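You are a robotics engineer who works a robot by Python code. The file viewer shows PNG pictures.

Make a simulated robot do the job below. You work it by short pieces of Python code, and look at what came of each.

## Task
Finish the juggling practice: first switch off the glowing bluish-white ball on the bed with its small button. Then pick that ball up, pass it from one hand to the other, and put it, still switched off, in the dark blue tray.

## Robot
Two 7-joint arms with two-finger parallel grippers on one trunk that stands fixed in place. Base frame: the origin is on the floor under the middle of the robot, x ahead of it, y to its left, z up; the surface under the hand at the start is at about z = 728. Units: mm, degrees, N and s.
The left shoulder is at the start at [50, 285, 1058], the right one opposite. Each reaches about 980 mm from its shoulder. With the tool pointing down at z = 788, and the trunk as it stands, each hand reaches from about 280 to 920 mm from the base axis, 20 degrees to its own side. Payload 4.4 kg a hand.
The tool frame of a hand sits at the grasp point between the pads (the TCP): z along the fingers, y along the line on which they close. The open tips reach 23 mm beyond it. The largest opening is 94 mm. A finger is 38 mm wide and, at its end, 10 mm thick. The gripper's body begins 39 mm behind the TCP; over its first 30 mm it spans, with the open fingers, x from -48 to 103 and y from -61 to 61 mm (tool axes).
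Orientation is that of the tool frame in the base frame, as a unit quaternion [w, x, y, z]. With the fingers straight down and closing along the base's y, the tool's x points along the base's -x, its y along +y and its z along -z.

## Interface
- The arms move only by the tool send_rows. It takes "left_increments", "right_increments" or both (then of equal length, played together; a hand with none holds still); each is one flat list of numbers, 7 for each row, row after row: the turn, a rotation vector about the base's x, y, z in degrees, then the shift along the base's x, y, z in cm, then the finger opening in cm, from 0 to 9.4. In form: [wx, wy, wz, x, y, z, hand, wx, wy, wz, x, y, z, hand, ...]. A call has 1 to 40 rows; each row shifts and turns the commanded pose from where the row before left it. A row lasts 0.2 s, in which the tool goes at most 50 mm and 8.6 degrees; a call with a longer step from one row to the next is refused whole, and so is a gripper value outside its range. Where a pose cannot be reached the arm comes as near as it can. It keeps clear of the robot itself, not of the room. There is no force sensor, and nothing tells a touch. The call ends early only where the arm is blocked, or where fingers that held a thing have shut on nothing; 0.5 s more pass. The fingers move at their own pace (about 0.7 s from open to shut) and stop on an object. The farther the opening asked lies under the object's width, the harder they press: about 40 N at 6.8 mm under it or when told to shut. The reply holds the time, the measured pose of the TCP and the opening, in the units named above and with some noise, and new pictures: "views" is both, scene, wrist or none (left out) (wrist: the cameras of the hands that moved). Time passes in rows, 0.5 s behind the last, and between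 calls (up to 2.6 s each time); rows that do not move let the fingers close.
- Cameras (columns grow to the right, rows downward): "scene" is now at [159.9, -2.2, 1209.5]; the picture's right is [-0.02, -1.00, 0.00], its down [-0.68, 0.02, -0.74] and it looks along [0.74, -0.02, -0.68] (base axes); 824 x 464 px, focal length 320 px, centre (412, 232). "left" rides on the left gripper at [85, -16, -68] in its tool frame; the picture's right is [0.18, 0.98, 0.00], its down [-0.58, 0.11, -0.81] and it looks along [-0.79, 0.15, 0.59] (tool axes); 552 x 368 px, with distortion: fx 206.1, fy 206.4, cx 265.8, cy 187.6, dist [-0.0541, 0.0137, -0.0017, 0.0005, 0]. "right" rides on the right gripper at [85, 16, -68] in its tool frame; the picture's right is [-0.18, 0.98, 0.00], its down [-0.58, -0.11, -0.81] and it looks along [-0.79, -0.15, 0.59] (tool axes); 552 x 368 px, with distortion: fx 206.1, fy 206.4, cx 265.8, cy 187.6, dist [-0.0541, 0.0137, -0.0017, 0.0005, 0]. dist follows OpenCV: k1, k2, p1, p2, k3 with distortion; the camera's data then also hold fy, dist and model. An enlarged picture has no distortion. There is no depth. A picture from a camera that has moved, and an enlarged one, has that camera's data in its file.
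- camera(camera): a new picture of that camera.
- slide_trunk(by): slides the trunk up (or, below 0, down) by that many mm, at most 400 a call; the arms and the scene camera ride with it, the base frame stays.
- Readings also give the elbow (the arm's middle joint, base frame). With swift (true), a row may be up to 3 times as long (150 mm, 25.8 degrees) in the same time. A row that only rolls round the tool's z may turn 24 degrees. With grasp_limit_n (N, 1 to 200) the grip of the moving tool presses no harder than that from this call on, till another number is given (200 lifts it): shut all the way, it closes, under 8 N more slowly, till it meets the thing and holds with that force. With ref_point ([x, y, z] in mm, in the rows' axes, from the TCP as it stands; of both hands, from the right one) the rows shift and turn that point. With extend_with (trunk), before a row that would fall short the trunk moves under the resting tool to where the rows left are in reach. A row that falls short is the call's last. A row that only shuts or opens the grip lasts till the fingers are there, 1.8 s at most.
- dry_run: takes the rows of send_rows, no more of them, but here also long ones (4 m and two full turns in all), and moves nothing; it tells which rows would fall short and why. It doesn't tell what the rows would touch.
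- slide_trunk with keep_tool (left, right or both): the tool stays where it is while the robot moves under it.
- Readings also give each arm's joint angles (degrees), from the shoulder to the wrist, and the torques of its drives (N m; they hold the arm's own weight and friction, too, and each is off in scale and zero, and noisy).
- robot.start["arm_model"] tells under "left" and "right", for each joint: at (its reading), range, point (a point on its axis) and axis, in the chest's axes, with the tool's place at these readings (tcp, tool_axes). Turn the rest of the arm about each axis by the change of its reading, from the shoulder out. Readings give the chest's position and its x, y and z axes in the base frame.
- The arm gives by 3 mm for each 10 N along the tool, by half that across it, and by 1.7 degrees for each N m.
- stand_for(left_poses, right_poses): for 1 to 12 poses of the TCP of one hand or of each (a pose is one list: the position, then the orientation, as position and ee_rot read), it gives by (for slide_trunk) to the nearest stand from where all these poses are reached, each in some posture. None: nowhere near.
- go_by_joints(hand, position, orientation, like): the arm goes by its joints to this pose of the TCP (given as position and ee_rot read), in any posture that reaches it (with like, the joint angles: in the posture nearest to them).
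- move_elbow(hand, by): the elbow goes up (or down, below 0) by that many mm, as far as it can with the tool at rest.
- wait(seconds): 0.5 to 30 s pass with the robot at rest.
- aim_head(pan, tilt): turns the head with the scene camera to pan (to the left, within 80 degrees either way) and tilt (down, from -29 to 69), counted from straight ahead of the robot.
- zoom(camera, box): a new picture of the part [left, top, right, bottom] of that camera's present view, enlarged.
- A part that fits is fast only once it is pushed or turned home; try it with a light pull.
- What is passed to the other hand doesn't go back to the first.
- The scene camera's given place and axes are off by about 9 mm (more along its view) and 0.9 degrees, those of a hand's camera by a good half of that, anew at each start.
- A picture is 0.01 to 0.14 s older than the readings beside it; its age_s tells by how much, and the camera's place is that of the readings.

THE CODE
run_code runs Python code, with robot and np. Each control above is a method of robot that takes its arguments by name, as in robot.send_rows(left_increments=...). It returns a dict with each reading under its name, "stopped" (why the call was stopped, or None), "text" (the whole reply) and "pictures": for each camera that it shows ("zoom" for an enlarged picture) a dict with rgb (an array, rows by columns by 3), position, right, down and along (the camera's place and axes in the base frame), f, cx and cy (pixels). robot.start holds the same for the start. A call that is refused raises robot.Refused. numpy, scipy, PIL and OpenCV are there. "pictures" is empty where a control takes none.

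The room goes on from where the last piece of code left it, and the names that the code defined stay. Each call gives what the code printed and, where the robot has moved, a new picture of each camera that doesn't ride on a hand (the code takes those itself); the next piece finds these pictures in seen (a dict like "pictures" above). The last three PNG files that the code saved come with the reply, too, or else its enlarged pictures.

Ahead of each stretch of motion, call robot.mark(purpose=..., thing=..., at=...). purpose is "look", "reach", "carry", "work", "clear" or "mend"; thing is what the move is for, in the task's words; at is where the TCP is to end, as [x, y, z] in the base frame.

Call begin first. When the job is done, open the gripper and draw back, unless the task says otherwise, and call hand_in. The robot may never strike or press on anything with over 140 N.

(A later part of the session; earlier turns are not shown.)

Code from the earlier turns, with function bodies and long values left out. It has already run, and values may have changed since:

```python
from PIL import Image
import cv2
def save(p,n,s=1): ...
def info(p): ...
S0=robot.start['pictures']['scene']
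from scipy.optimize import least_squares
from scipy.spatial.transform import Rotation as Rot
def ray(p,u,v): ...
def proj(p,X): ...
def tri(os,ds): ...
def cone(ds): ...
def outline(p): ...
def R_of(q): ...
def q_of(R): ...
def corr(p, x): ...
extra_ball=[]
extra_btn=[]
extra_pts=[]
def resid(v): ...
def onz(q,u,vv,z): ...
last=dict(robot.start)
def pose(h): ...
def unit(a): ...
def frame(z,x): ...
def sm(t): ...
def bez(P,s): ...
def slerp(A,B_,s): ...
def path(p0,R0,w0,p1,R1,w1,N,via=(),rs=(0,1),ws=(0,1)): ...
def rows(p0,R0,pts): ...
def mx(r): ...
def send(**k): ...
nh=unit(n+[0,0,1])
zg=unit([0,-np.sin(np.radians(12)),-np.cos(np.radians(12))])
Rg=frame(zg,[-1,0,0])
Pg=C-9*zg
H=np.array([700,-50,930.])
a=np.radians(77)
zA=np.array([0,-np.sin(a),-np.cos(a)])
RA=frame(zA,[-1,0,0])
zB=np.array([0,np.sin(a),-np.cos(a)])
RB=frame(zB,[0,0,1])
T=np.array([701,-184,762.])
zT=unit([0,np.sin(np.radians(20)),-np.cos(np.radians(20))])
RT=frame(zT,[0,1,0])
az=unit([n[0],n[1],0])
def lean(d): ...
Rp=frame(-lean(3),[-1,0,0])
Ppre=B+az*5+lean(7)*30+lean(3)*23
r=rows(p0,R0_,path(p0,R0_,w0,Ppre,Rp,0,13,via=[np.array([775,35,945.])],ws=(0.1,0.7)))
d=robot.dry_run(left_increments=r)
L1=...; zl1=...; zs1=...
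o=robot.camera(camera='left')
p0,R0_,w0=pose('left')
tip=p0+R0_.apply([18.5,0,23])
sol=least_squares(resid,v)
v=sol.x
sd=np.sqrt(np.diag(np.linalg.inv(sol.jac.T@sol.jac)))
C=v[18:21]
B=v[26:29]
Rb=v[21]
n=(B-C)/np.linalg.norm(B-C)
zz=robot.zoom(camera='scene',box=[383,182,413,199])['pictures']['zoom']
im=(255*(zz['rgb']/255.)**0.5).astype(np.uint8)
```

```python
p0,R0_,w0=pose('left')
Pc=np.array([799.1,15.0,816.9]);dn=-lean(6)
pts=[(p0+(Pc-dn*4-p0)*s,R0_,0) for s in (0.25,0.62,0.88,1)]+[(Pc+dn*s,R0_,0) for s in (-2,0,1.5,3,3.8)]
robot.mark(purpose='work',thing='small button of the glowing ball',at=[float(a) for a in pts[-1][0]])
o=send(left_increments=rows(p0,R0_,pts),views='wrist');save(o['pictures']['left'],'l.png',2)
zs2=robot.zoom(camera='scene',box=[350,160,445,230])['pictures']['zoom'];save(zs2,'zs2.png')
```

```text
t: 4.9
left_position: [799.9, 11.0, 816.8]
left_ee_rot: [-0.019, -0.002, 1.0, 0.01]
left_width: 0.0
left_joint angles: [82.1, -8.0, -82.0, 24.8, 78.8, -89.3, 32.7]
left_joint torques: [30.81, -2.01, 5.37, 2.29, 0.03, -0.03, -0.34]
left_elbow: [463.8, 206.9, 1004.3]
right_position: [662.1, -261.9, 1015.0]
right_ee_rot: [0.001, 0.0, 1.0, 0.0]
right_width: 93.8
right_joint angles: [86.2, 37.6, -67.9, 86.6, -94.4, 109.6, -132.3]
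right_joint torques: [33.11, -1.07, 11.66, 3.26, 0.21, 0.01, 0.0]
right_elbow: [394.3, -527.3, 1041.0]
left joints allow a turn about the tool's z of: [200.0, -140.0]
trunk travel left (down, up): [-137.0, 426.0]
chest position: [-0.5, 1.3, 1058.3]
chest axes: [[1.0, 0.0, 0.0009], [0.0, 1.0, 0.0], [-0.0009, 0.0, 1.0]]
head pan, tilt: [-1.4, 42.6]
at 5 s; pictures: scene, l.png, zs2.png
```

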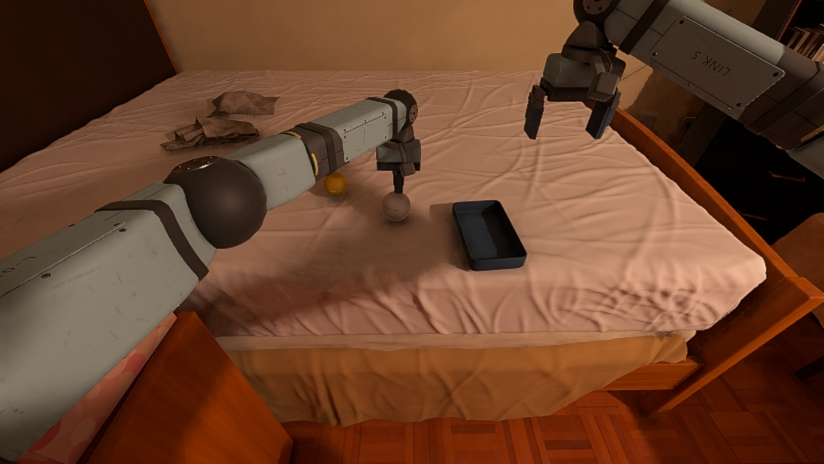

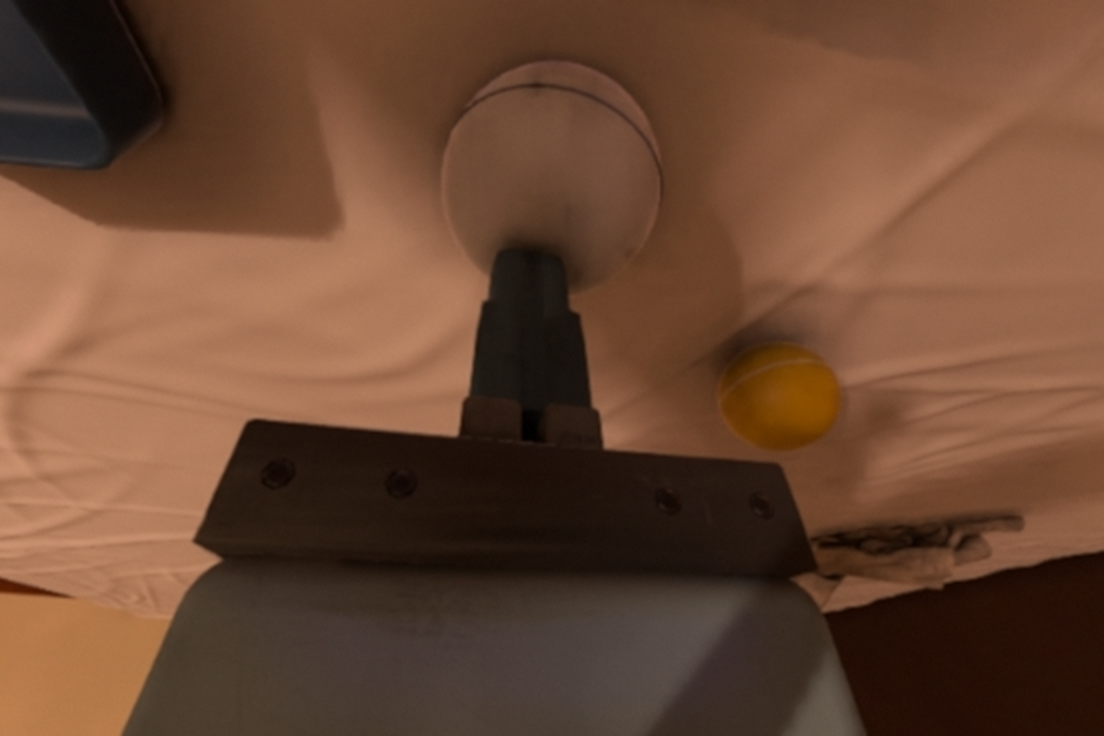

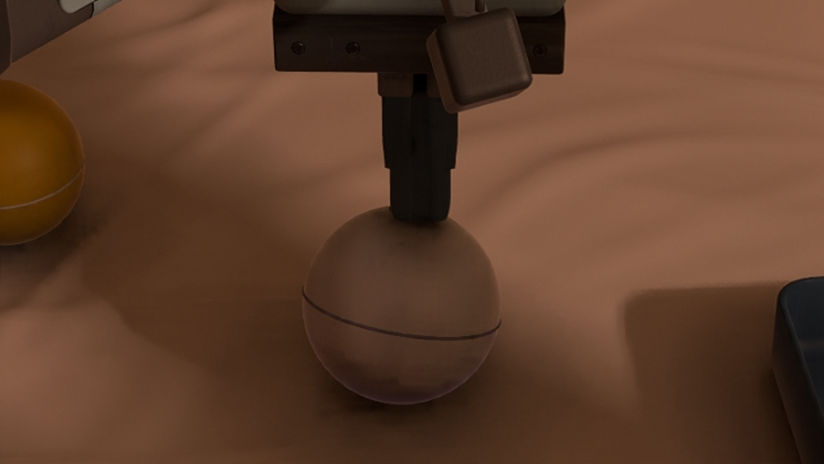

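```python
p0,R0_,w0=pose('left')
Pa=C+[0,-1.5,0]-78*zg
pts=[(p0-dn*5,R0_,0),(p0-dn*14,R0_,0)]
pts+=path(pts[-1][0],R0_,0,Pa,Rg,94,5,via=[p0-dn*22],ws=(0,0.6))
r=rows(p0,R0_,pts);print(mx(r),Pa)
robot.mark(purpose='reach',thing='bluish-white ball',at=[float(a) for a in Pa])
o=send(left_increments=r,views='wrist');L2=o['pictures']['left'];save(L2,'l.png',2)
u=proj(corr(L2,v[6:12]),C)[0]
zl2=robot.zoom(camera='left',box=[int(u[0]-120),max(0,int(u[1]-80)),int(u[0]+120),max(0,int(u[1]-80))+160])['pictures']['zoom']
def draw_ball(p,x,Cc,name,s=2,R=None):
    R=R or Rb
    q=corr(p,x);a=Cc-q['position'];D=np.linalg.norm(a);a=a/D;e1=unit(np.cross(a,[0.1,0.2,1]));e2=np.cross(a,e1);h=np.arcsin(R/D)
    P=np.array([q['position']+100*(a*np.cos(h)+np.sin(h)*(e1*np.cos(t)+e2*np.sin(t))) for t in np.linspace(0,2*np.pi,48)])
    im=np.array(Image.fromarray(p['rgb']).resize((int(p['rgb'].shape[1]*s),int(p['rgb'].shape[0]*s)),Image.LANCZOS))
    for uu in proj(q,P)*s: cv2.circle(im,(int(round(uu[0])),int(round(uu[1]))),1,(0,255,0),-1)
    Image.fromarray(im).save(name)
draw_ball(zl2,v[6:12],C,'zl2.png')
zs2=robot.zoom(camera='scene',box=[325,140,465,240])['pictures']['zoom'];draw_ball(zs2,v[:6],C,'zs2.png',1.5)
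```

```text
(np.float64(3.9445185601996973), np.float64(12.358236684589695)) [780.42  34.15 833.43]
t: 6.8
left_position: [777.5, 34.3, 830.3]
left_ee_rot: [-0.003, 0.001, 0.995, -0.104]
left_width: 93.9
left_joint angles: [78.4, 6.5, -75.3, 48.7, 81.9, -84.7, 40.2]
left_joint torques: [34.51, -1.69, 10.47, 3.88, 0.31, 0.25, -0.14]
left_elbow: [462.7, 311.6, 980.2]
right_position: [662.8, -263.2, 1012.8]
right_ee_rot: [0.0, 0.0, 1.0, 0.0]
right_width: 93.8
right_joint angles: [86.2, 37.6, -67.9, 86.6, -94.4, 109.6, -132.3]
right_joint torques: [33.43, -1.3, 11.85, 3.11, 0.25, 0.04, 0.02]
right_elbow: [394.3, -527.3, 1041.0]
left joints allow a turn about the tool's z of: [210.0, -130.0]
trunk travel left (down, up): [-137.0, 426.0]
chest position: [0.0, 0.5, 1057.5]
chest axes: [[1.0, 0.0, 0.0], [0.0, 1.0, 0.0002], [0.0, -0.0002, 1.0]]
head pan, tilt: [-1.4, 42.6]
at 7 s; pictures: scene, l.png, zl2.png, zs2.png
```

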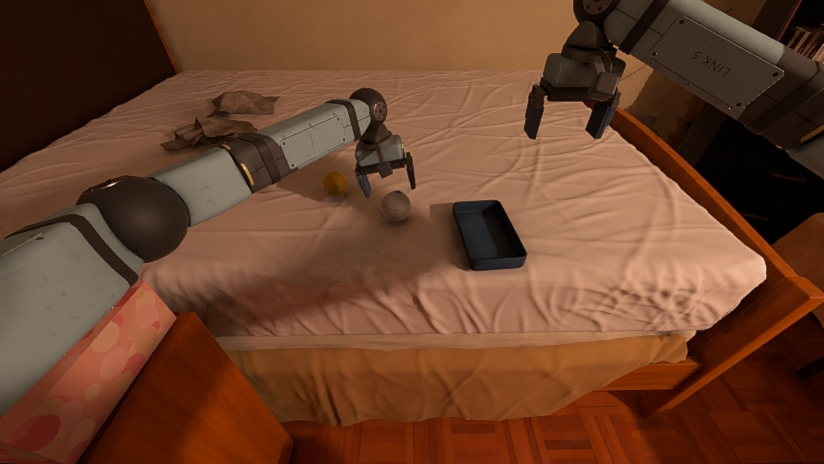

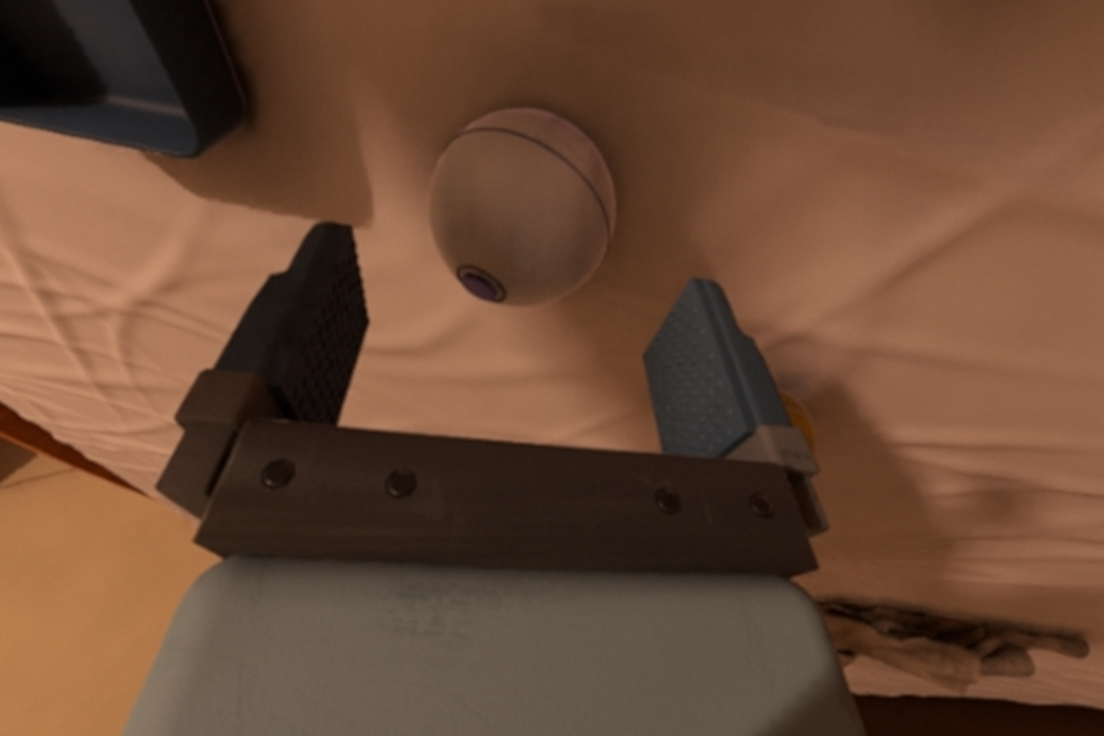

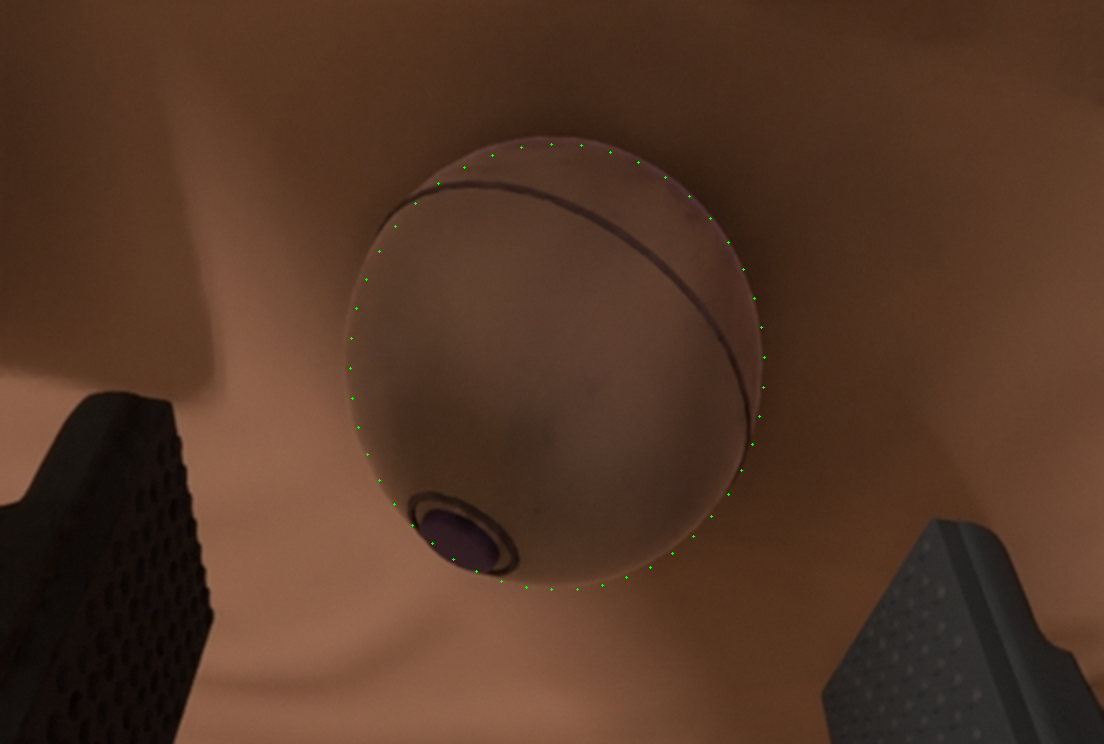

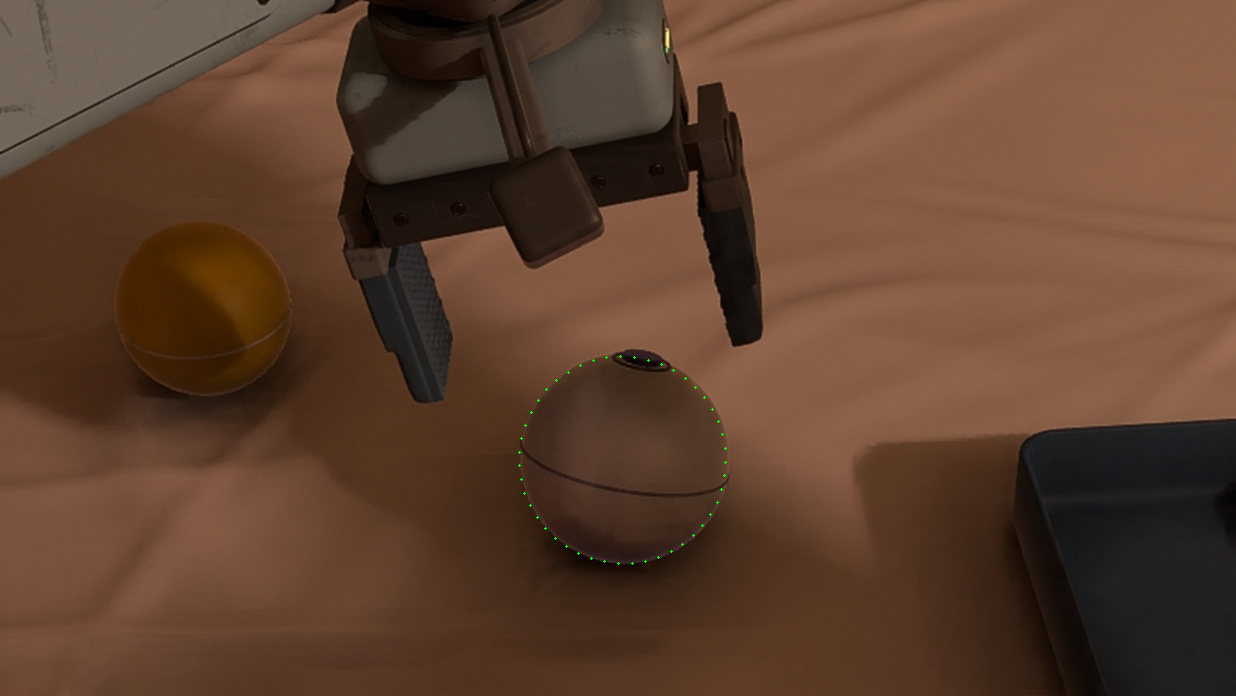

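```python
C=np.array([779.6,18.7,758.0])
p0,R0_,w0=pose('left');Pg=C-10*zg
pts=path(p0,R0_,94,Pg,Rg,94,6)+[(Pg,Rg,94),(Pg,Rg,0)]
r=rows(p0,R0_,pts);print(mx(r),Pg)
robot.mark(purpose='reach',thing='bluish-white ball',at=[float(a) for a in Pg])
o=send(left_increments=r,views='wrist',grasp_limit_n=20);L3=o['pictures']['left'];draw_ball(L3,v[6:12],C,'l.png')
zs3=robot.zoom(camera='scene',box=[325,140,465,240])['pictures']['zoom'];draw_ball(zs3,v[:6],C,'zs3.png',1.5)
```

```text
(np.float64(0.08863284794607279), np.float64(15.40701266615992)) [779.6   20.78 767.78]
t: 9.8
left_position: [784.5, 22.5, 766.8]
left_ee_rot: [0.0, 0.0, 0.994, -0.105]
left_width: 71.2
left_joint angles: [75.2, 3.0, -77.5, 42.1, 81.0, -79.3, 36.8]
left_joint torques: [35.32, -1.99, 9.26, 4.6, 0.21, 0.29, -0.09]
left_elbow: [455.8, 285.7, 955.3]
right_position: [662.8, -263.2, 1012.9]
right_ee_rot: [0.0, 0.0, 1.0, 0.0]
right_width: 93.8
right_joint angles: [86.3, 37.6, -67.9, 86.6, -94.4, 109.6, -132.3]
right_joint torques: [33.54, -1.1, 11.8, 3.06, 0.27, 0.04, 0.03]
right_elbow: [394.3, -527.3, 1041.0]
left joints allow a turn about the tool's z of: [200.0, -130.0]
trunk travel left (down, up): [-137.0, 426.0]
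chest position: [0.0, 0.7, 1057.3]
chest axes: [[1.0, 0.0, 0.0], [0.0, 1.0, 0.0], [0.0, 0.0, 1.0]]
head pan, tilt: [-1.4, 42.6]
at 10 s; pictures: scene, l.png, zs3.png
```

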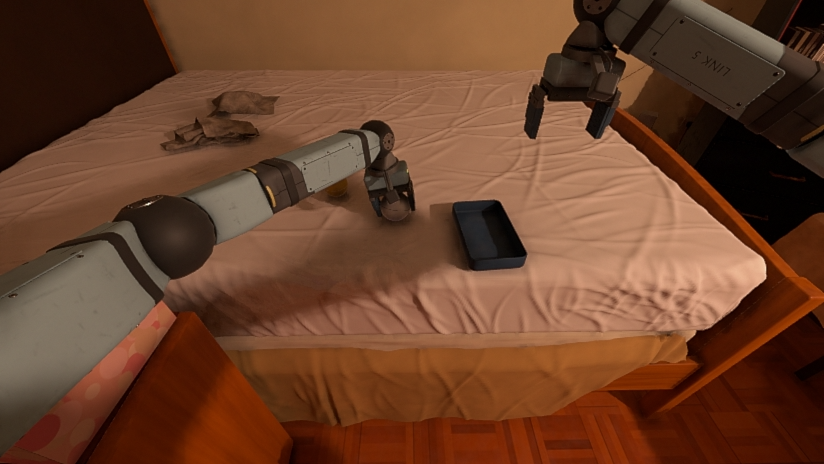

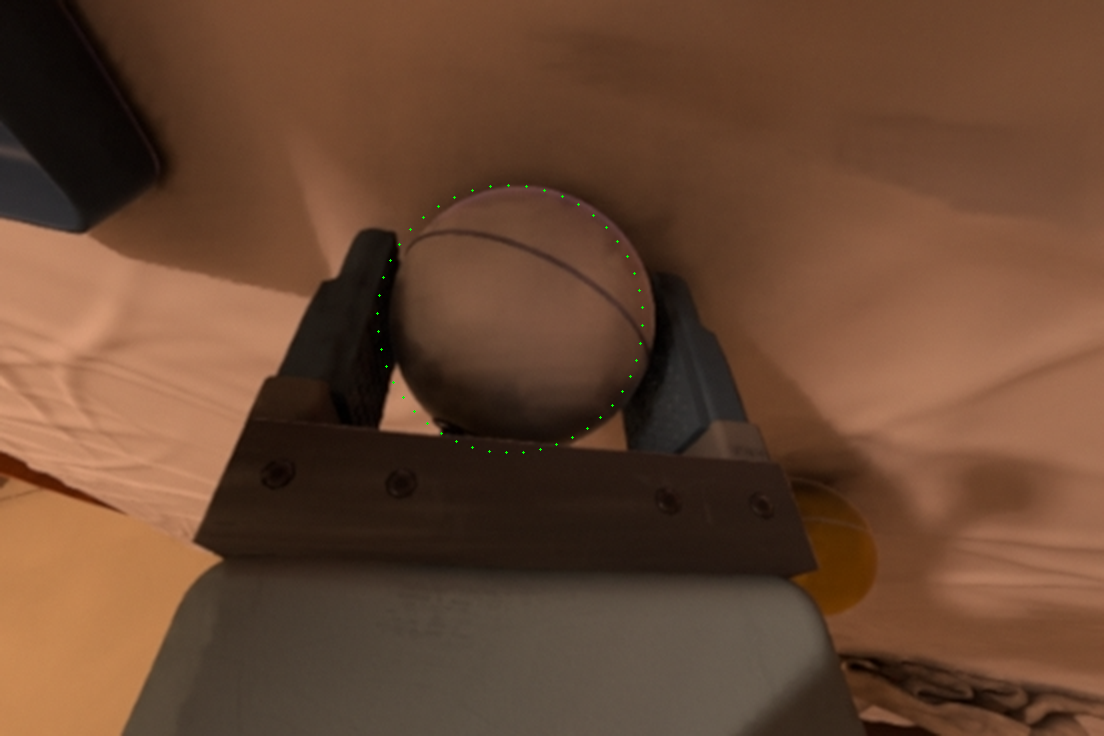

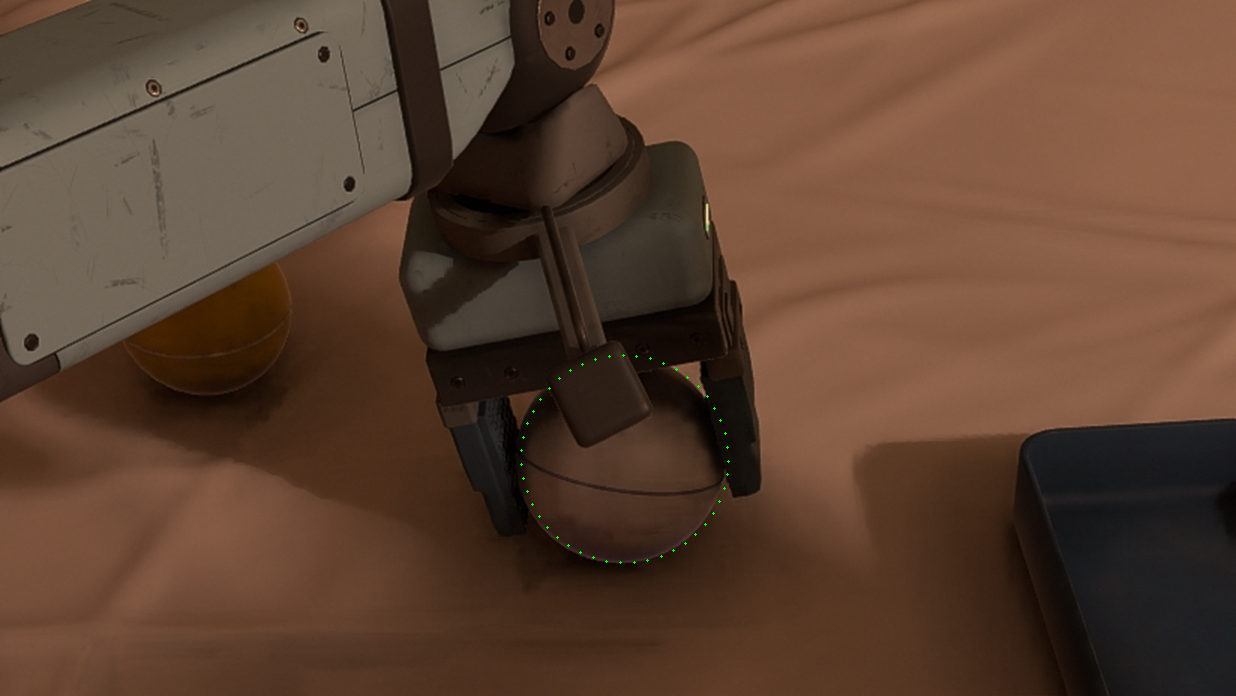

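```python
def trap(t,a=0.2):
    t=np.clip(t,0,1);vm=1/(1-a)
    return 0.5*vm*t*t/a if t<a else (1-0.5*vm*(1-t)**2/a if t>1-a else vm*(t-a/2))
bA=np.array([4.5,0,10]);H=np.array([700,-50,930.])
pl,Rl,_=pose('left');pr,Rr,_=pose('right')
PA=H-RA.apply(bA);PB0=H-88*zB;N=17
ptsL=[(bez([pl,pl+[0,0,130],PA+[15,40,0],PA],sm(i/N)),slerp(Rl,RA,sm((i/N-0.2)/0.8)),0) for i in range(1,N+1)]
ptsR=[(bez([pr,PB0-90*zB,PB0],sm(i/N)),slerp(Rr,RB,trap(i/N)),94) for i in range(1,N+1)]
def boxpts(lo,hi,s=8):
    g=[np.linspace(a,b,max(2,int((b-a)/s)+1)) for a,b in zip(lo,hi)];return np.stack(np.meshgrid(*g),-1).reshape(-1,3)
def handpts(w,side):
    return np.vstack([boxpts([-19,w/2,-39],[19,w/2+12,23],4),boxpts([-19,-w/2-12,-39],[19,-w/2,23],4),boxpts([-48,-61,-160],[48,61,-39]),boxpts([48,side*16-22,-110],[110,side*16+22,-48])])
from scipy.spatial import cKDTree
def clear(a,b):
    return cKDTree(a[0]+a[1].apply(handpts(max(a[2],71),-1))).query(b[0]+b[1].apply(handpts(max(b[2],71),1)))[0].min()
print([round(clear(a,b)) for a,b in zip(ptsL,ptsR)],clear((PA,RA,94),(H-10*zB,RB,71)),clear((PA,RA,71),(H-10*zB,RB,94)))
rl=rows(pl,Rl,ptsL);rr=rows(pr,Rr,ptsR);print(mx(rl),mx(rr))
d=robot.dry_run(left_increments=rl,right_increments=rr);print(d['text'])
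if 'every row' in d['text']:
    robot.mark(purpose='carry',thing='bluish-white ball, to the other hand',at=[float(a) for a in PA])
    o=send(left_increments=rl,right_increments=rr,views='wrist')
    pl,Rl,_=pose('left');Cb=pl+Rl.apply(bA);print(Cb)
    draw_ball(o['pictures']['left'],v[6:12],Cb,'l.png');draw_ball(o['pictures']['right'],v[12:18],Cb,'r.png')
    R4=o['pictures']['right'];L4=o['pictures']['left']
    zs4=robot.zoom(camera='scene',box=[320,85,560,220])['pictures']['zoom'];draw_ball(zs4,v[:6],Cb,'zs.png',1.5)
```

```text
[213, 207, 198, 188, 178, 164, 147, 133, 120, 98, 80, 64, 55, 49, 46, 44, 44] 11.519823122147601 16.79796151223049
(np.float64(7.135649015837292), np.float64(21.080631798810806)) (np.float64(8.294158257979163), np.float64(13.150502251102402))
every row is in reach
t: 13.7
left_position: [701.4, -41.2, 931.2]
left_ee_rot: [0.001, -0.001, 0.784, -0.621]
left_width: 71.2
left_joint angles: [57.2, 12.0, -46.2, 74.1, 106.0, -58.0, 33.7]
left_joint torques: [30.21, -1.02, 10.22, 10.06, 0.89, 0.71, -0.14]
left_elbow: [407.8, 356.3, 845.9]
right_position: [699.0, -134.1, 950.7]
right_ee_rot: [-0.441, 0.553, 0.554, 0.438]
right_width: 93.8
right_joint angles: [65.4, 35.5, -60.0, 80.1, -45.5, 57.7, -68.1]
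right_joint torques: [33.75, 1.71, 12.02, 6.45, 1.12, -0.24, 0.0]
right_elbow: [373.1, -515.7, 920.5]
left joints allow a turn about the tool's z of: [200.0, -160.0]
right joints allow a turn about the tool's z of: [290.0, -110.0]
trunk travel left (down, up): [-137.0, 426.0]
chest position: [-0.1, 0.2, 1057.7]
chest axes: [[1.0, 0.0, 0.0002], [0.0, 1.0, 0.0006], [-0.0002, -0.0006, 1.0]]
head pan, tilt: [-1.4, 42.6]
[696.93 -50.95 928.91]
at 14 s; pictures: scene, l.png, r.png, zs.png
```

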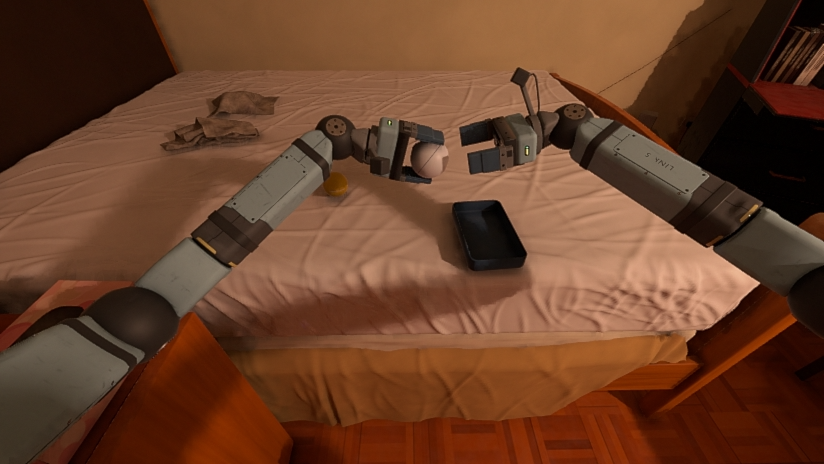

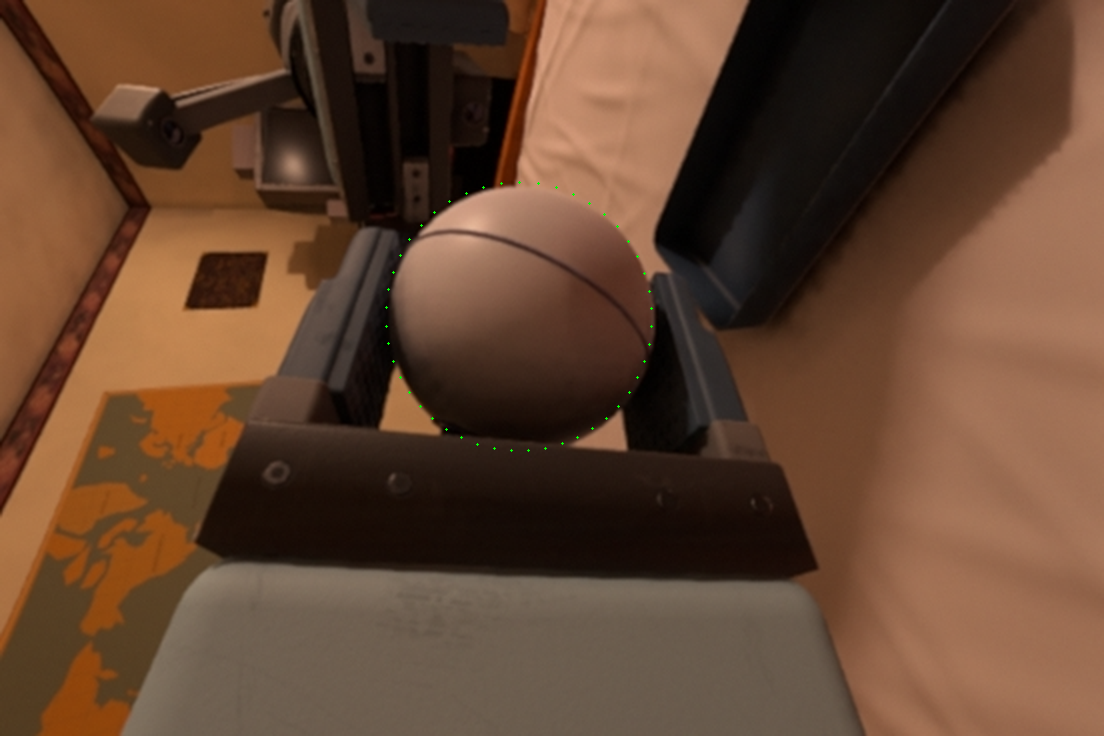

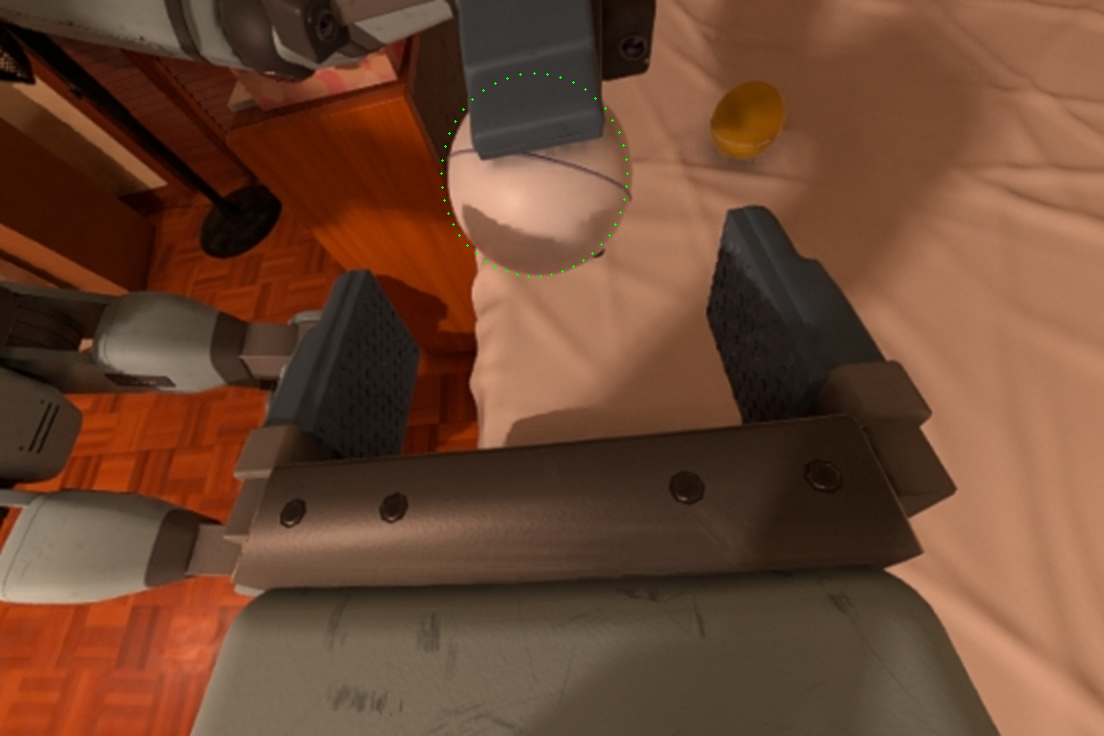

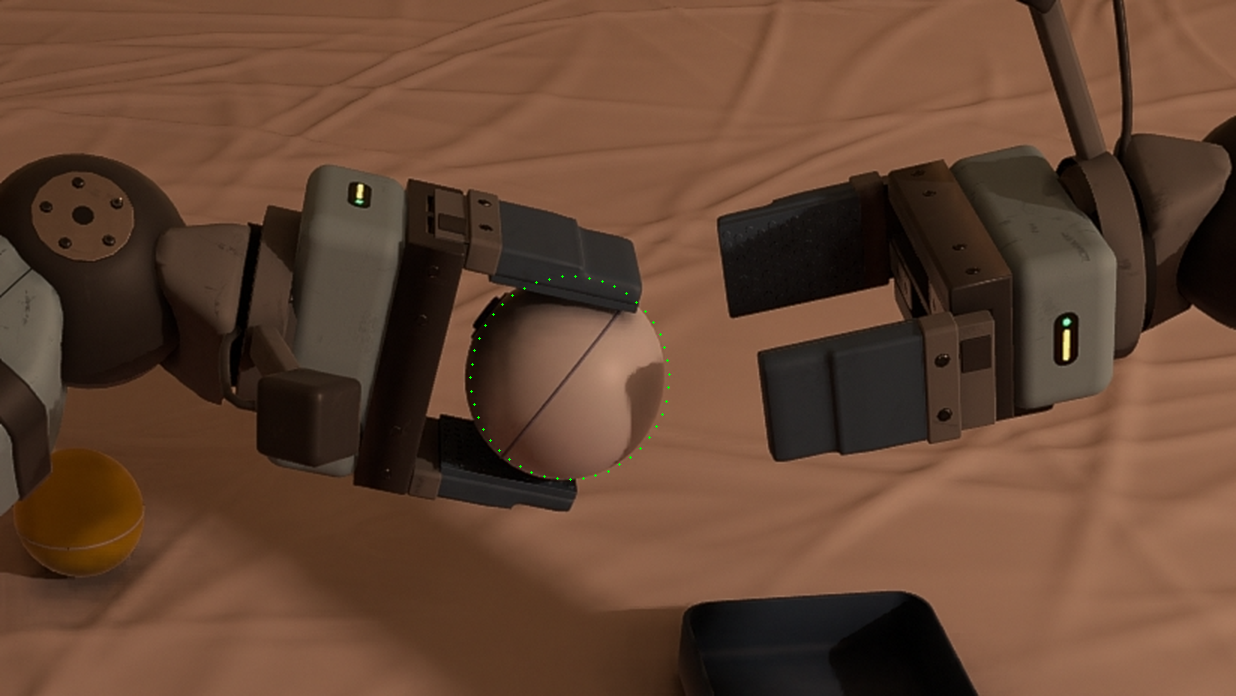

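```python
qs=corr(S0,v[:6]);qr=corr(R4,v[12:18])
print('stand corner',tri([qs['position'],qr['position']],[ray(qs,193,312),ray(qr,403/2,90/2)]))
print('box bottom corner',tri([qs['position'],qr['position']],[ray(qs,177,318),ray(qr,398/2,78/2)]))
za=robot.zoom(camera='right',box=[90,0,250,106])['pictures']['zoom'];save(za,'a.png',2)
zc=robot.zoom(camera='scene',box=[0,240,330,430])['pictures']['zoom'];save(zc,'c.png',1.5)
Image.fromarray(np.vstack([S0['rgb'][240:464,0:330],seen['scene']['rgb'][240:464,0:330]])).resize((825,1120),Image.LANCZOS).save('d.png')
```

```text
stand corner (array([505.72, 375.43, 736.7 ]), [array([-1.5, -2. , -2.6]), array([1.5, 2. , 2.6])])
box bottom corner (array([495.95, 399.64, 737.11]), [array([-2.6, -3.3, -4.5]), array([2.6, 3.3, 4.5])])
at 14 s; pictures: a.png, c.png, d.png
```

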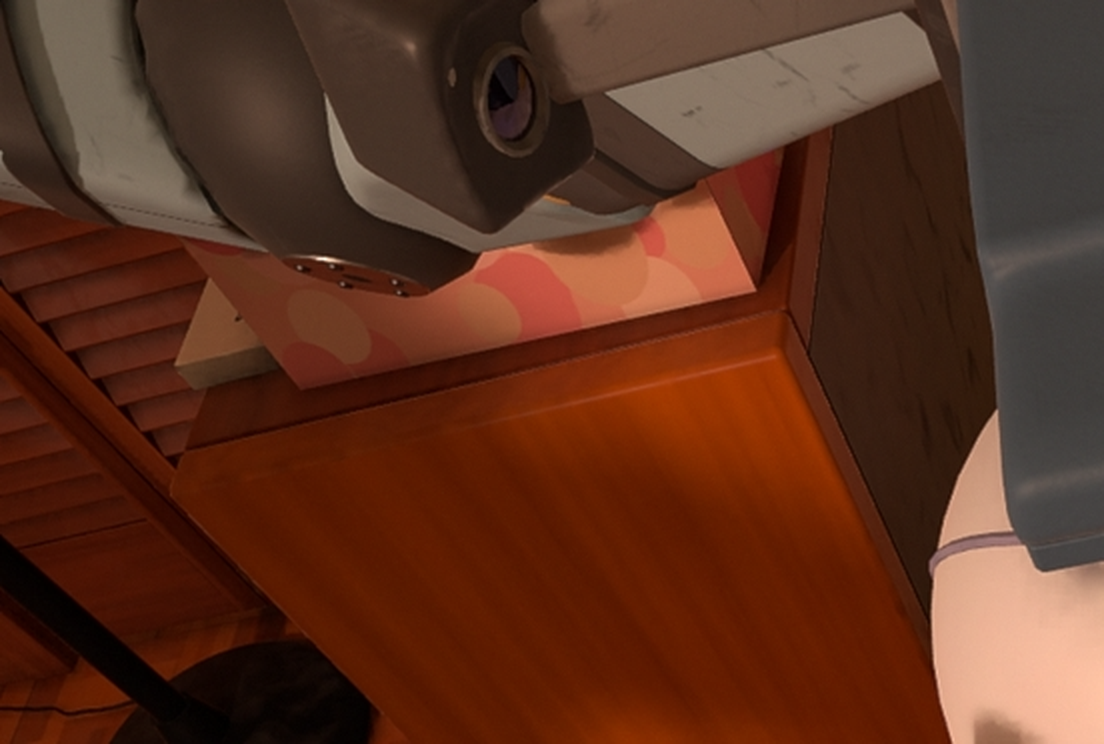

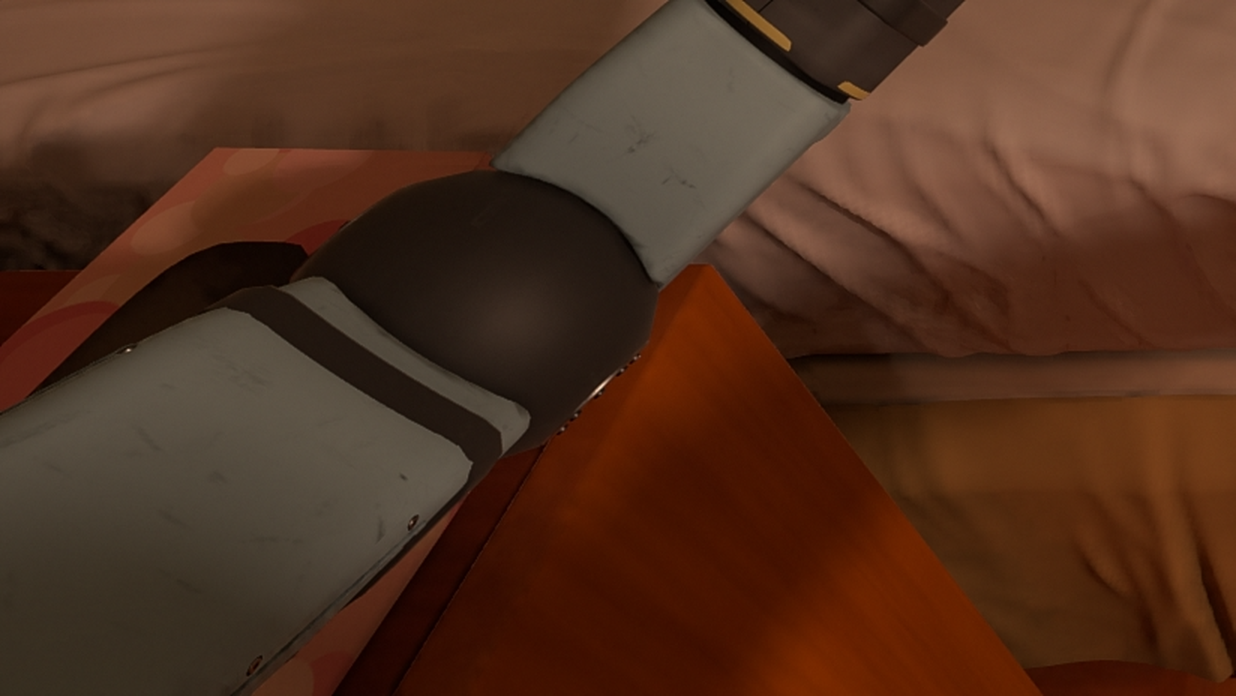

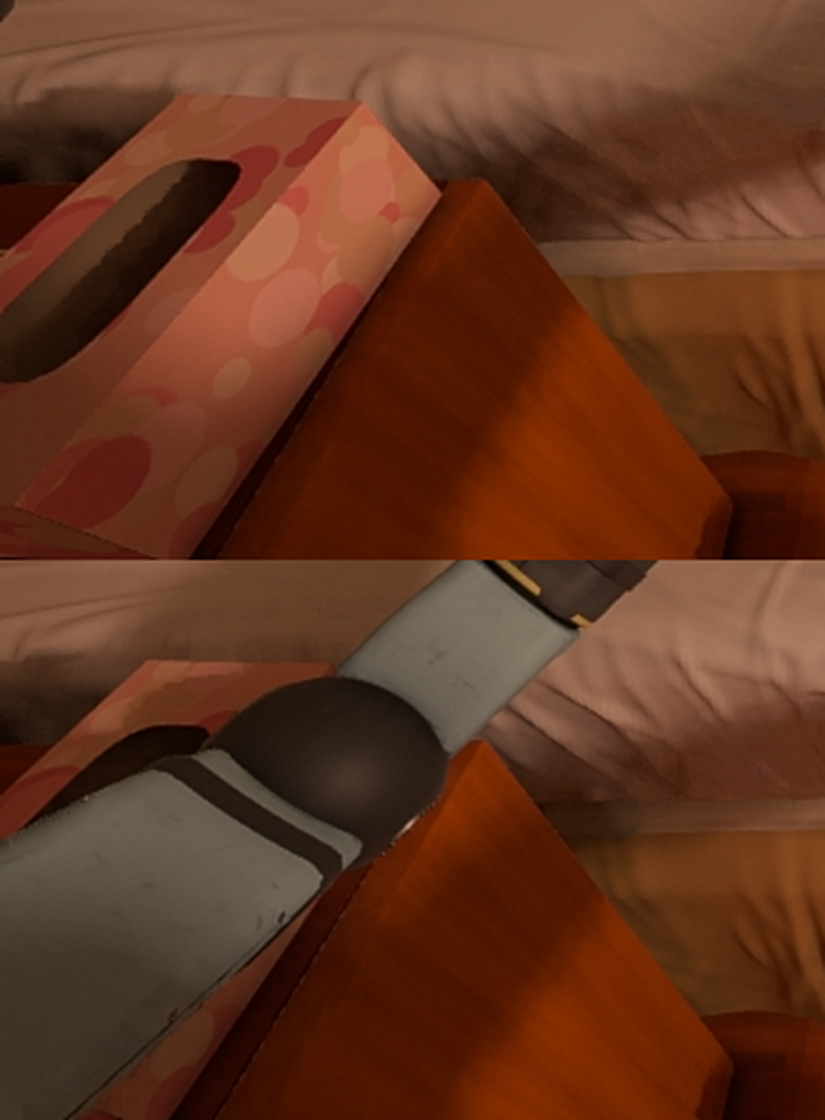

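```python
qa=corr(za,v[12:18]);qc=corr(zc,v[:6])
X,res=tri([qc['position'],qa['position']],[ray(qc,709/1.5,265/1.5),ray(qa,780/2,343/2)]);print('stand',X,res)
X2,res=tri([qc['position'],qa['position']],[ray(qc,690/1.5,264/1.5),ray(qa,785/2,310/2)]);print('stand',X2,res)
zs_=X2[2]
b0=onz(qs,441/2.5,240+194/2.5,zs_);print('box bottom far right, start',b0)
t0,res=tri([qs['position'],b0],[ray(qs,361/2.5,240+100/2.5),np.array([0,0,1.])]);print('top',t0,res)
print('top far left start',onz(qs,181/2.5,240+94/2.5,t0[2]),'now',onz(qc,216/1.5,148/1.5,t0[2]))
print('top near right start',onz(qs,15/2.5,240+507/2.5,t0[2]))
print('now bottom corners',onz(qa,755/2,291/2,zs_),onz(qa,301/2,390/2,zs_))
print(last['left_elbow'])
print(robot.stand_for(right_poses=[[float(a) for a in T-10*zT]+q_of(RT)])['text'])
```

```text
stand [506.   374.93 733.46] [array([-0.8, -1.1, -1.4]), array([0.8, 1.1, 1.4])]
stand [507.96 385.88 735.64] [array([-2.1, -2.6, -3.5]), array([2.1, 2.6, 3.5])]
box bottom far right, start [492.11 395.35 735.64]
top [491.97 395.46 836.52] [array([-0.1,  0.1,  0. ]), array([ 0.1, -0.1,  0. ])]
top far left start [498.25 507.79 836.52] now [493.41 524.3  836.52]
top near right start [277.28 407.42 836.52]
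now bottom corners [493.08 412.48 735.64] [279.98 419.97 735.64]
[407.8, 356.3, 845.9]
by: -100.0
at 14 s; pictures: scene
```

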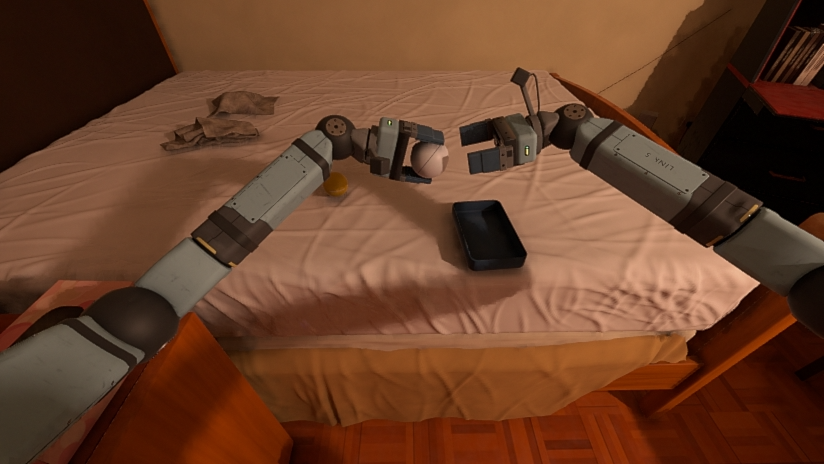

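```python
pr,Rr,_=pose('right')
for dz in (0,100):
    print(robot.dry_run(right_increments=rows(pr,Rr,path(pr,Rr,94,T-10*zT-[0,0,dz],RT,94,14,via=[pr+[0,-70,0]])))['text'])
    print(robot.stand_for(right_poses=[[float(a) for a in T-10*zT-[0,0,dz]]+q_of(RT)])['text'])
```

```text
every row is in reach
by: -100.0
every row is in reach
by: -100.0
at 14 s; pictures: scene
```

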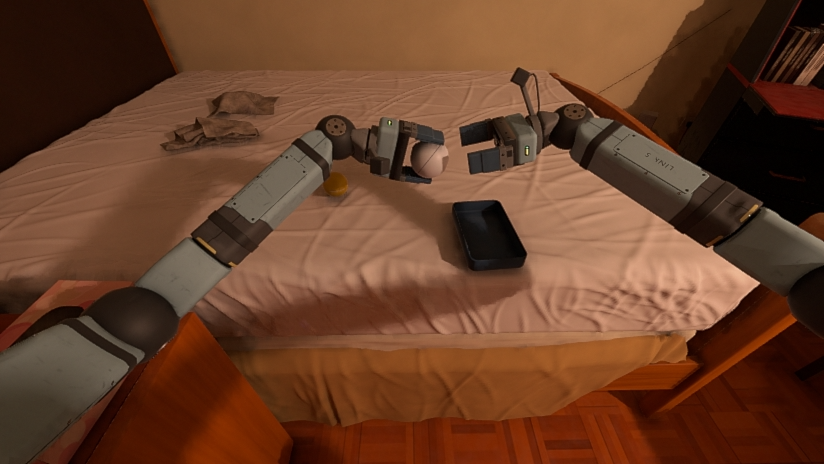

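```python
pl,Rl,_=pose('left')
robot.mark(purpose='mend',thing='lift the left elbow clear of the tissue box',at=[float(a) for a in pl+[0,0,110]])
o=robot.slide_trunk(by=110);last.update(o);print(o['text'])
pl,Rl,_=pose('left');Cb=pl+Rl.apply([3.3,0,9.5]);print(Cb)
R5=robot.camera(camera='right')['pictures']['right'];draw_ball(R5,v[12:18],Cb,'r.png')
zs5=robot.zoom(camera='scene',box=[320,85,560,220])['pictures']['zoom'];draw_ball(zs5,v[:6],Cb,'zs.png',1.5)
zc2=robot.zoom(camera='scene',box=[0,274,330,464])['pictures']['zoom'];save(zc2,'c.png',1.5)
```

```text
t: 15.6
left_position: [702.3, -39.2, 1040.3]
left_ee_rot: [0.0, -0.002, 0.784, -0.621]
left_width: 71.2
left_joint angles: [57.6, 12.4, -46.9, 74.2, 106.7, -57.5, 33.6]
left_joint torques: [32.03, -2.0, 10.32, 10.04, 1.08, 0.58, -0.16]
left_elbow: [405.5, 361.7, 957.7]
right_position: [700.2, -134.2, 1058.9]
right_ee_rot: [-0.442, 0.553, 0.554, 0.438]
right_width: 93.8
right_joint angles: [65.7, 35.6, -60.5, 79.9, -45.0, 57.6, -68.5]
right_joint torques: [34.4, 1.67, 12.16, 7.07, 1.14, -0.23, 0.04]
right_elbow: [376.2, -512.4, 1031.4]
trunk travel left (down, up): [-247.0, 316.0]
chest position: [1.3, -0.9, 1168.7]
chest axes: [[1.0, 0.0, -0.0006], [0.0, 1.0, 0.0], [0.0006, 0.0, 1.0]]
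head pan, tilt: [-1.4, 42.6]
[ 699.02  -48.46 1038.13]
at 16 s; pictures: scene, r.png, zs.png, c.png
```

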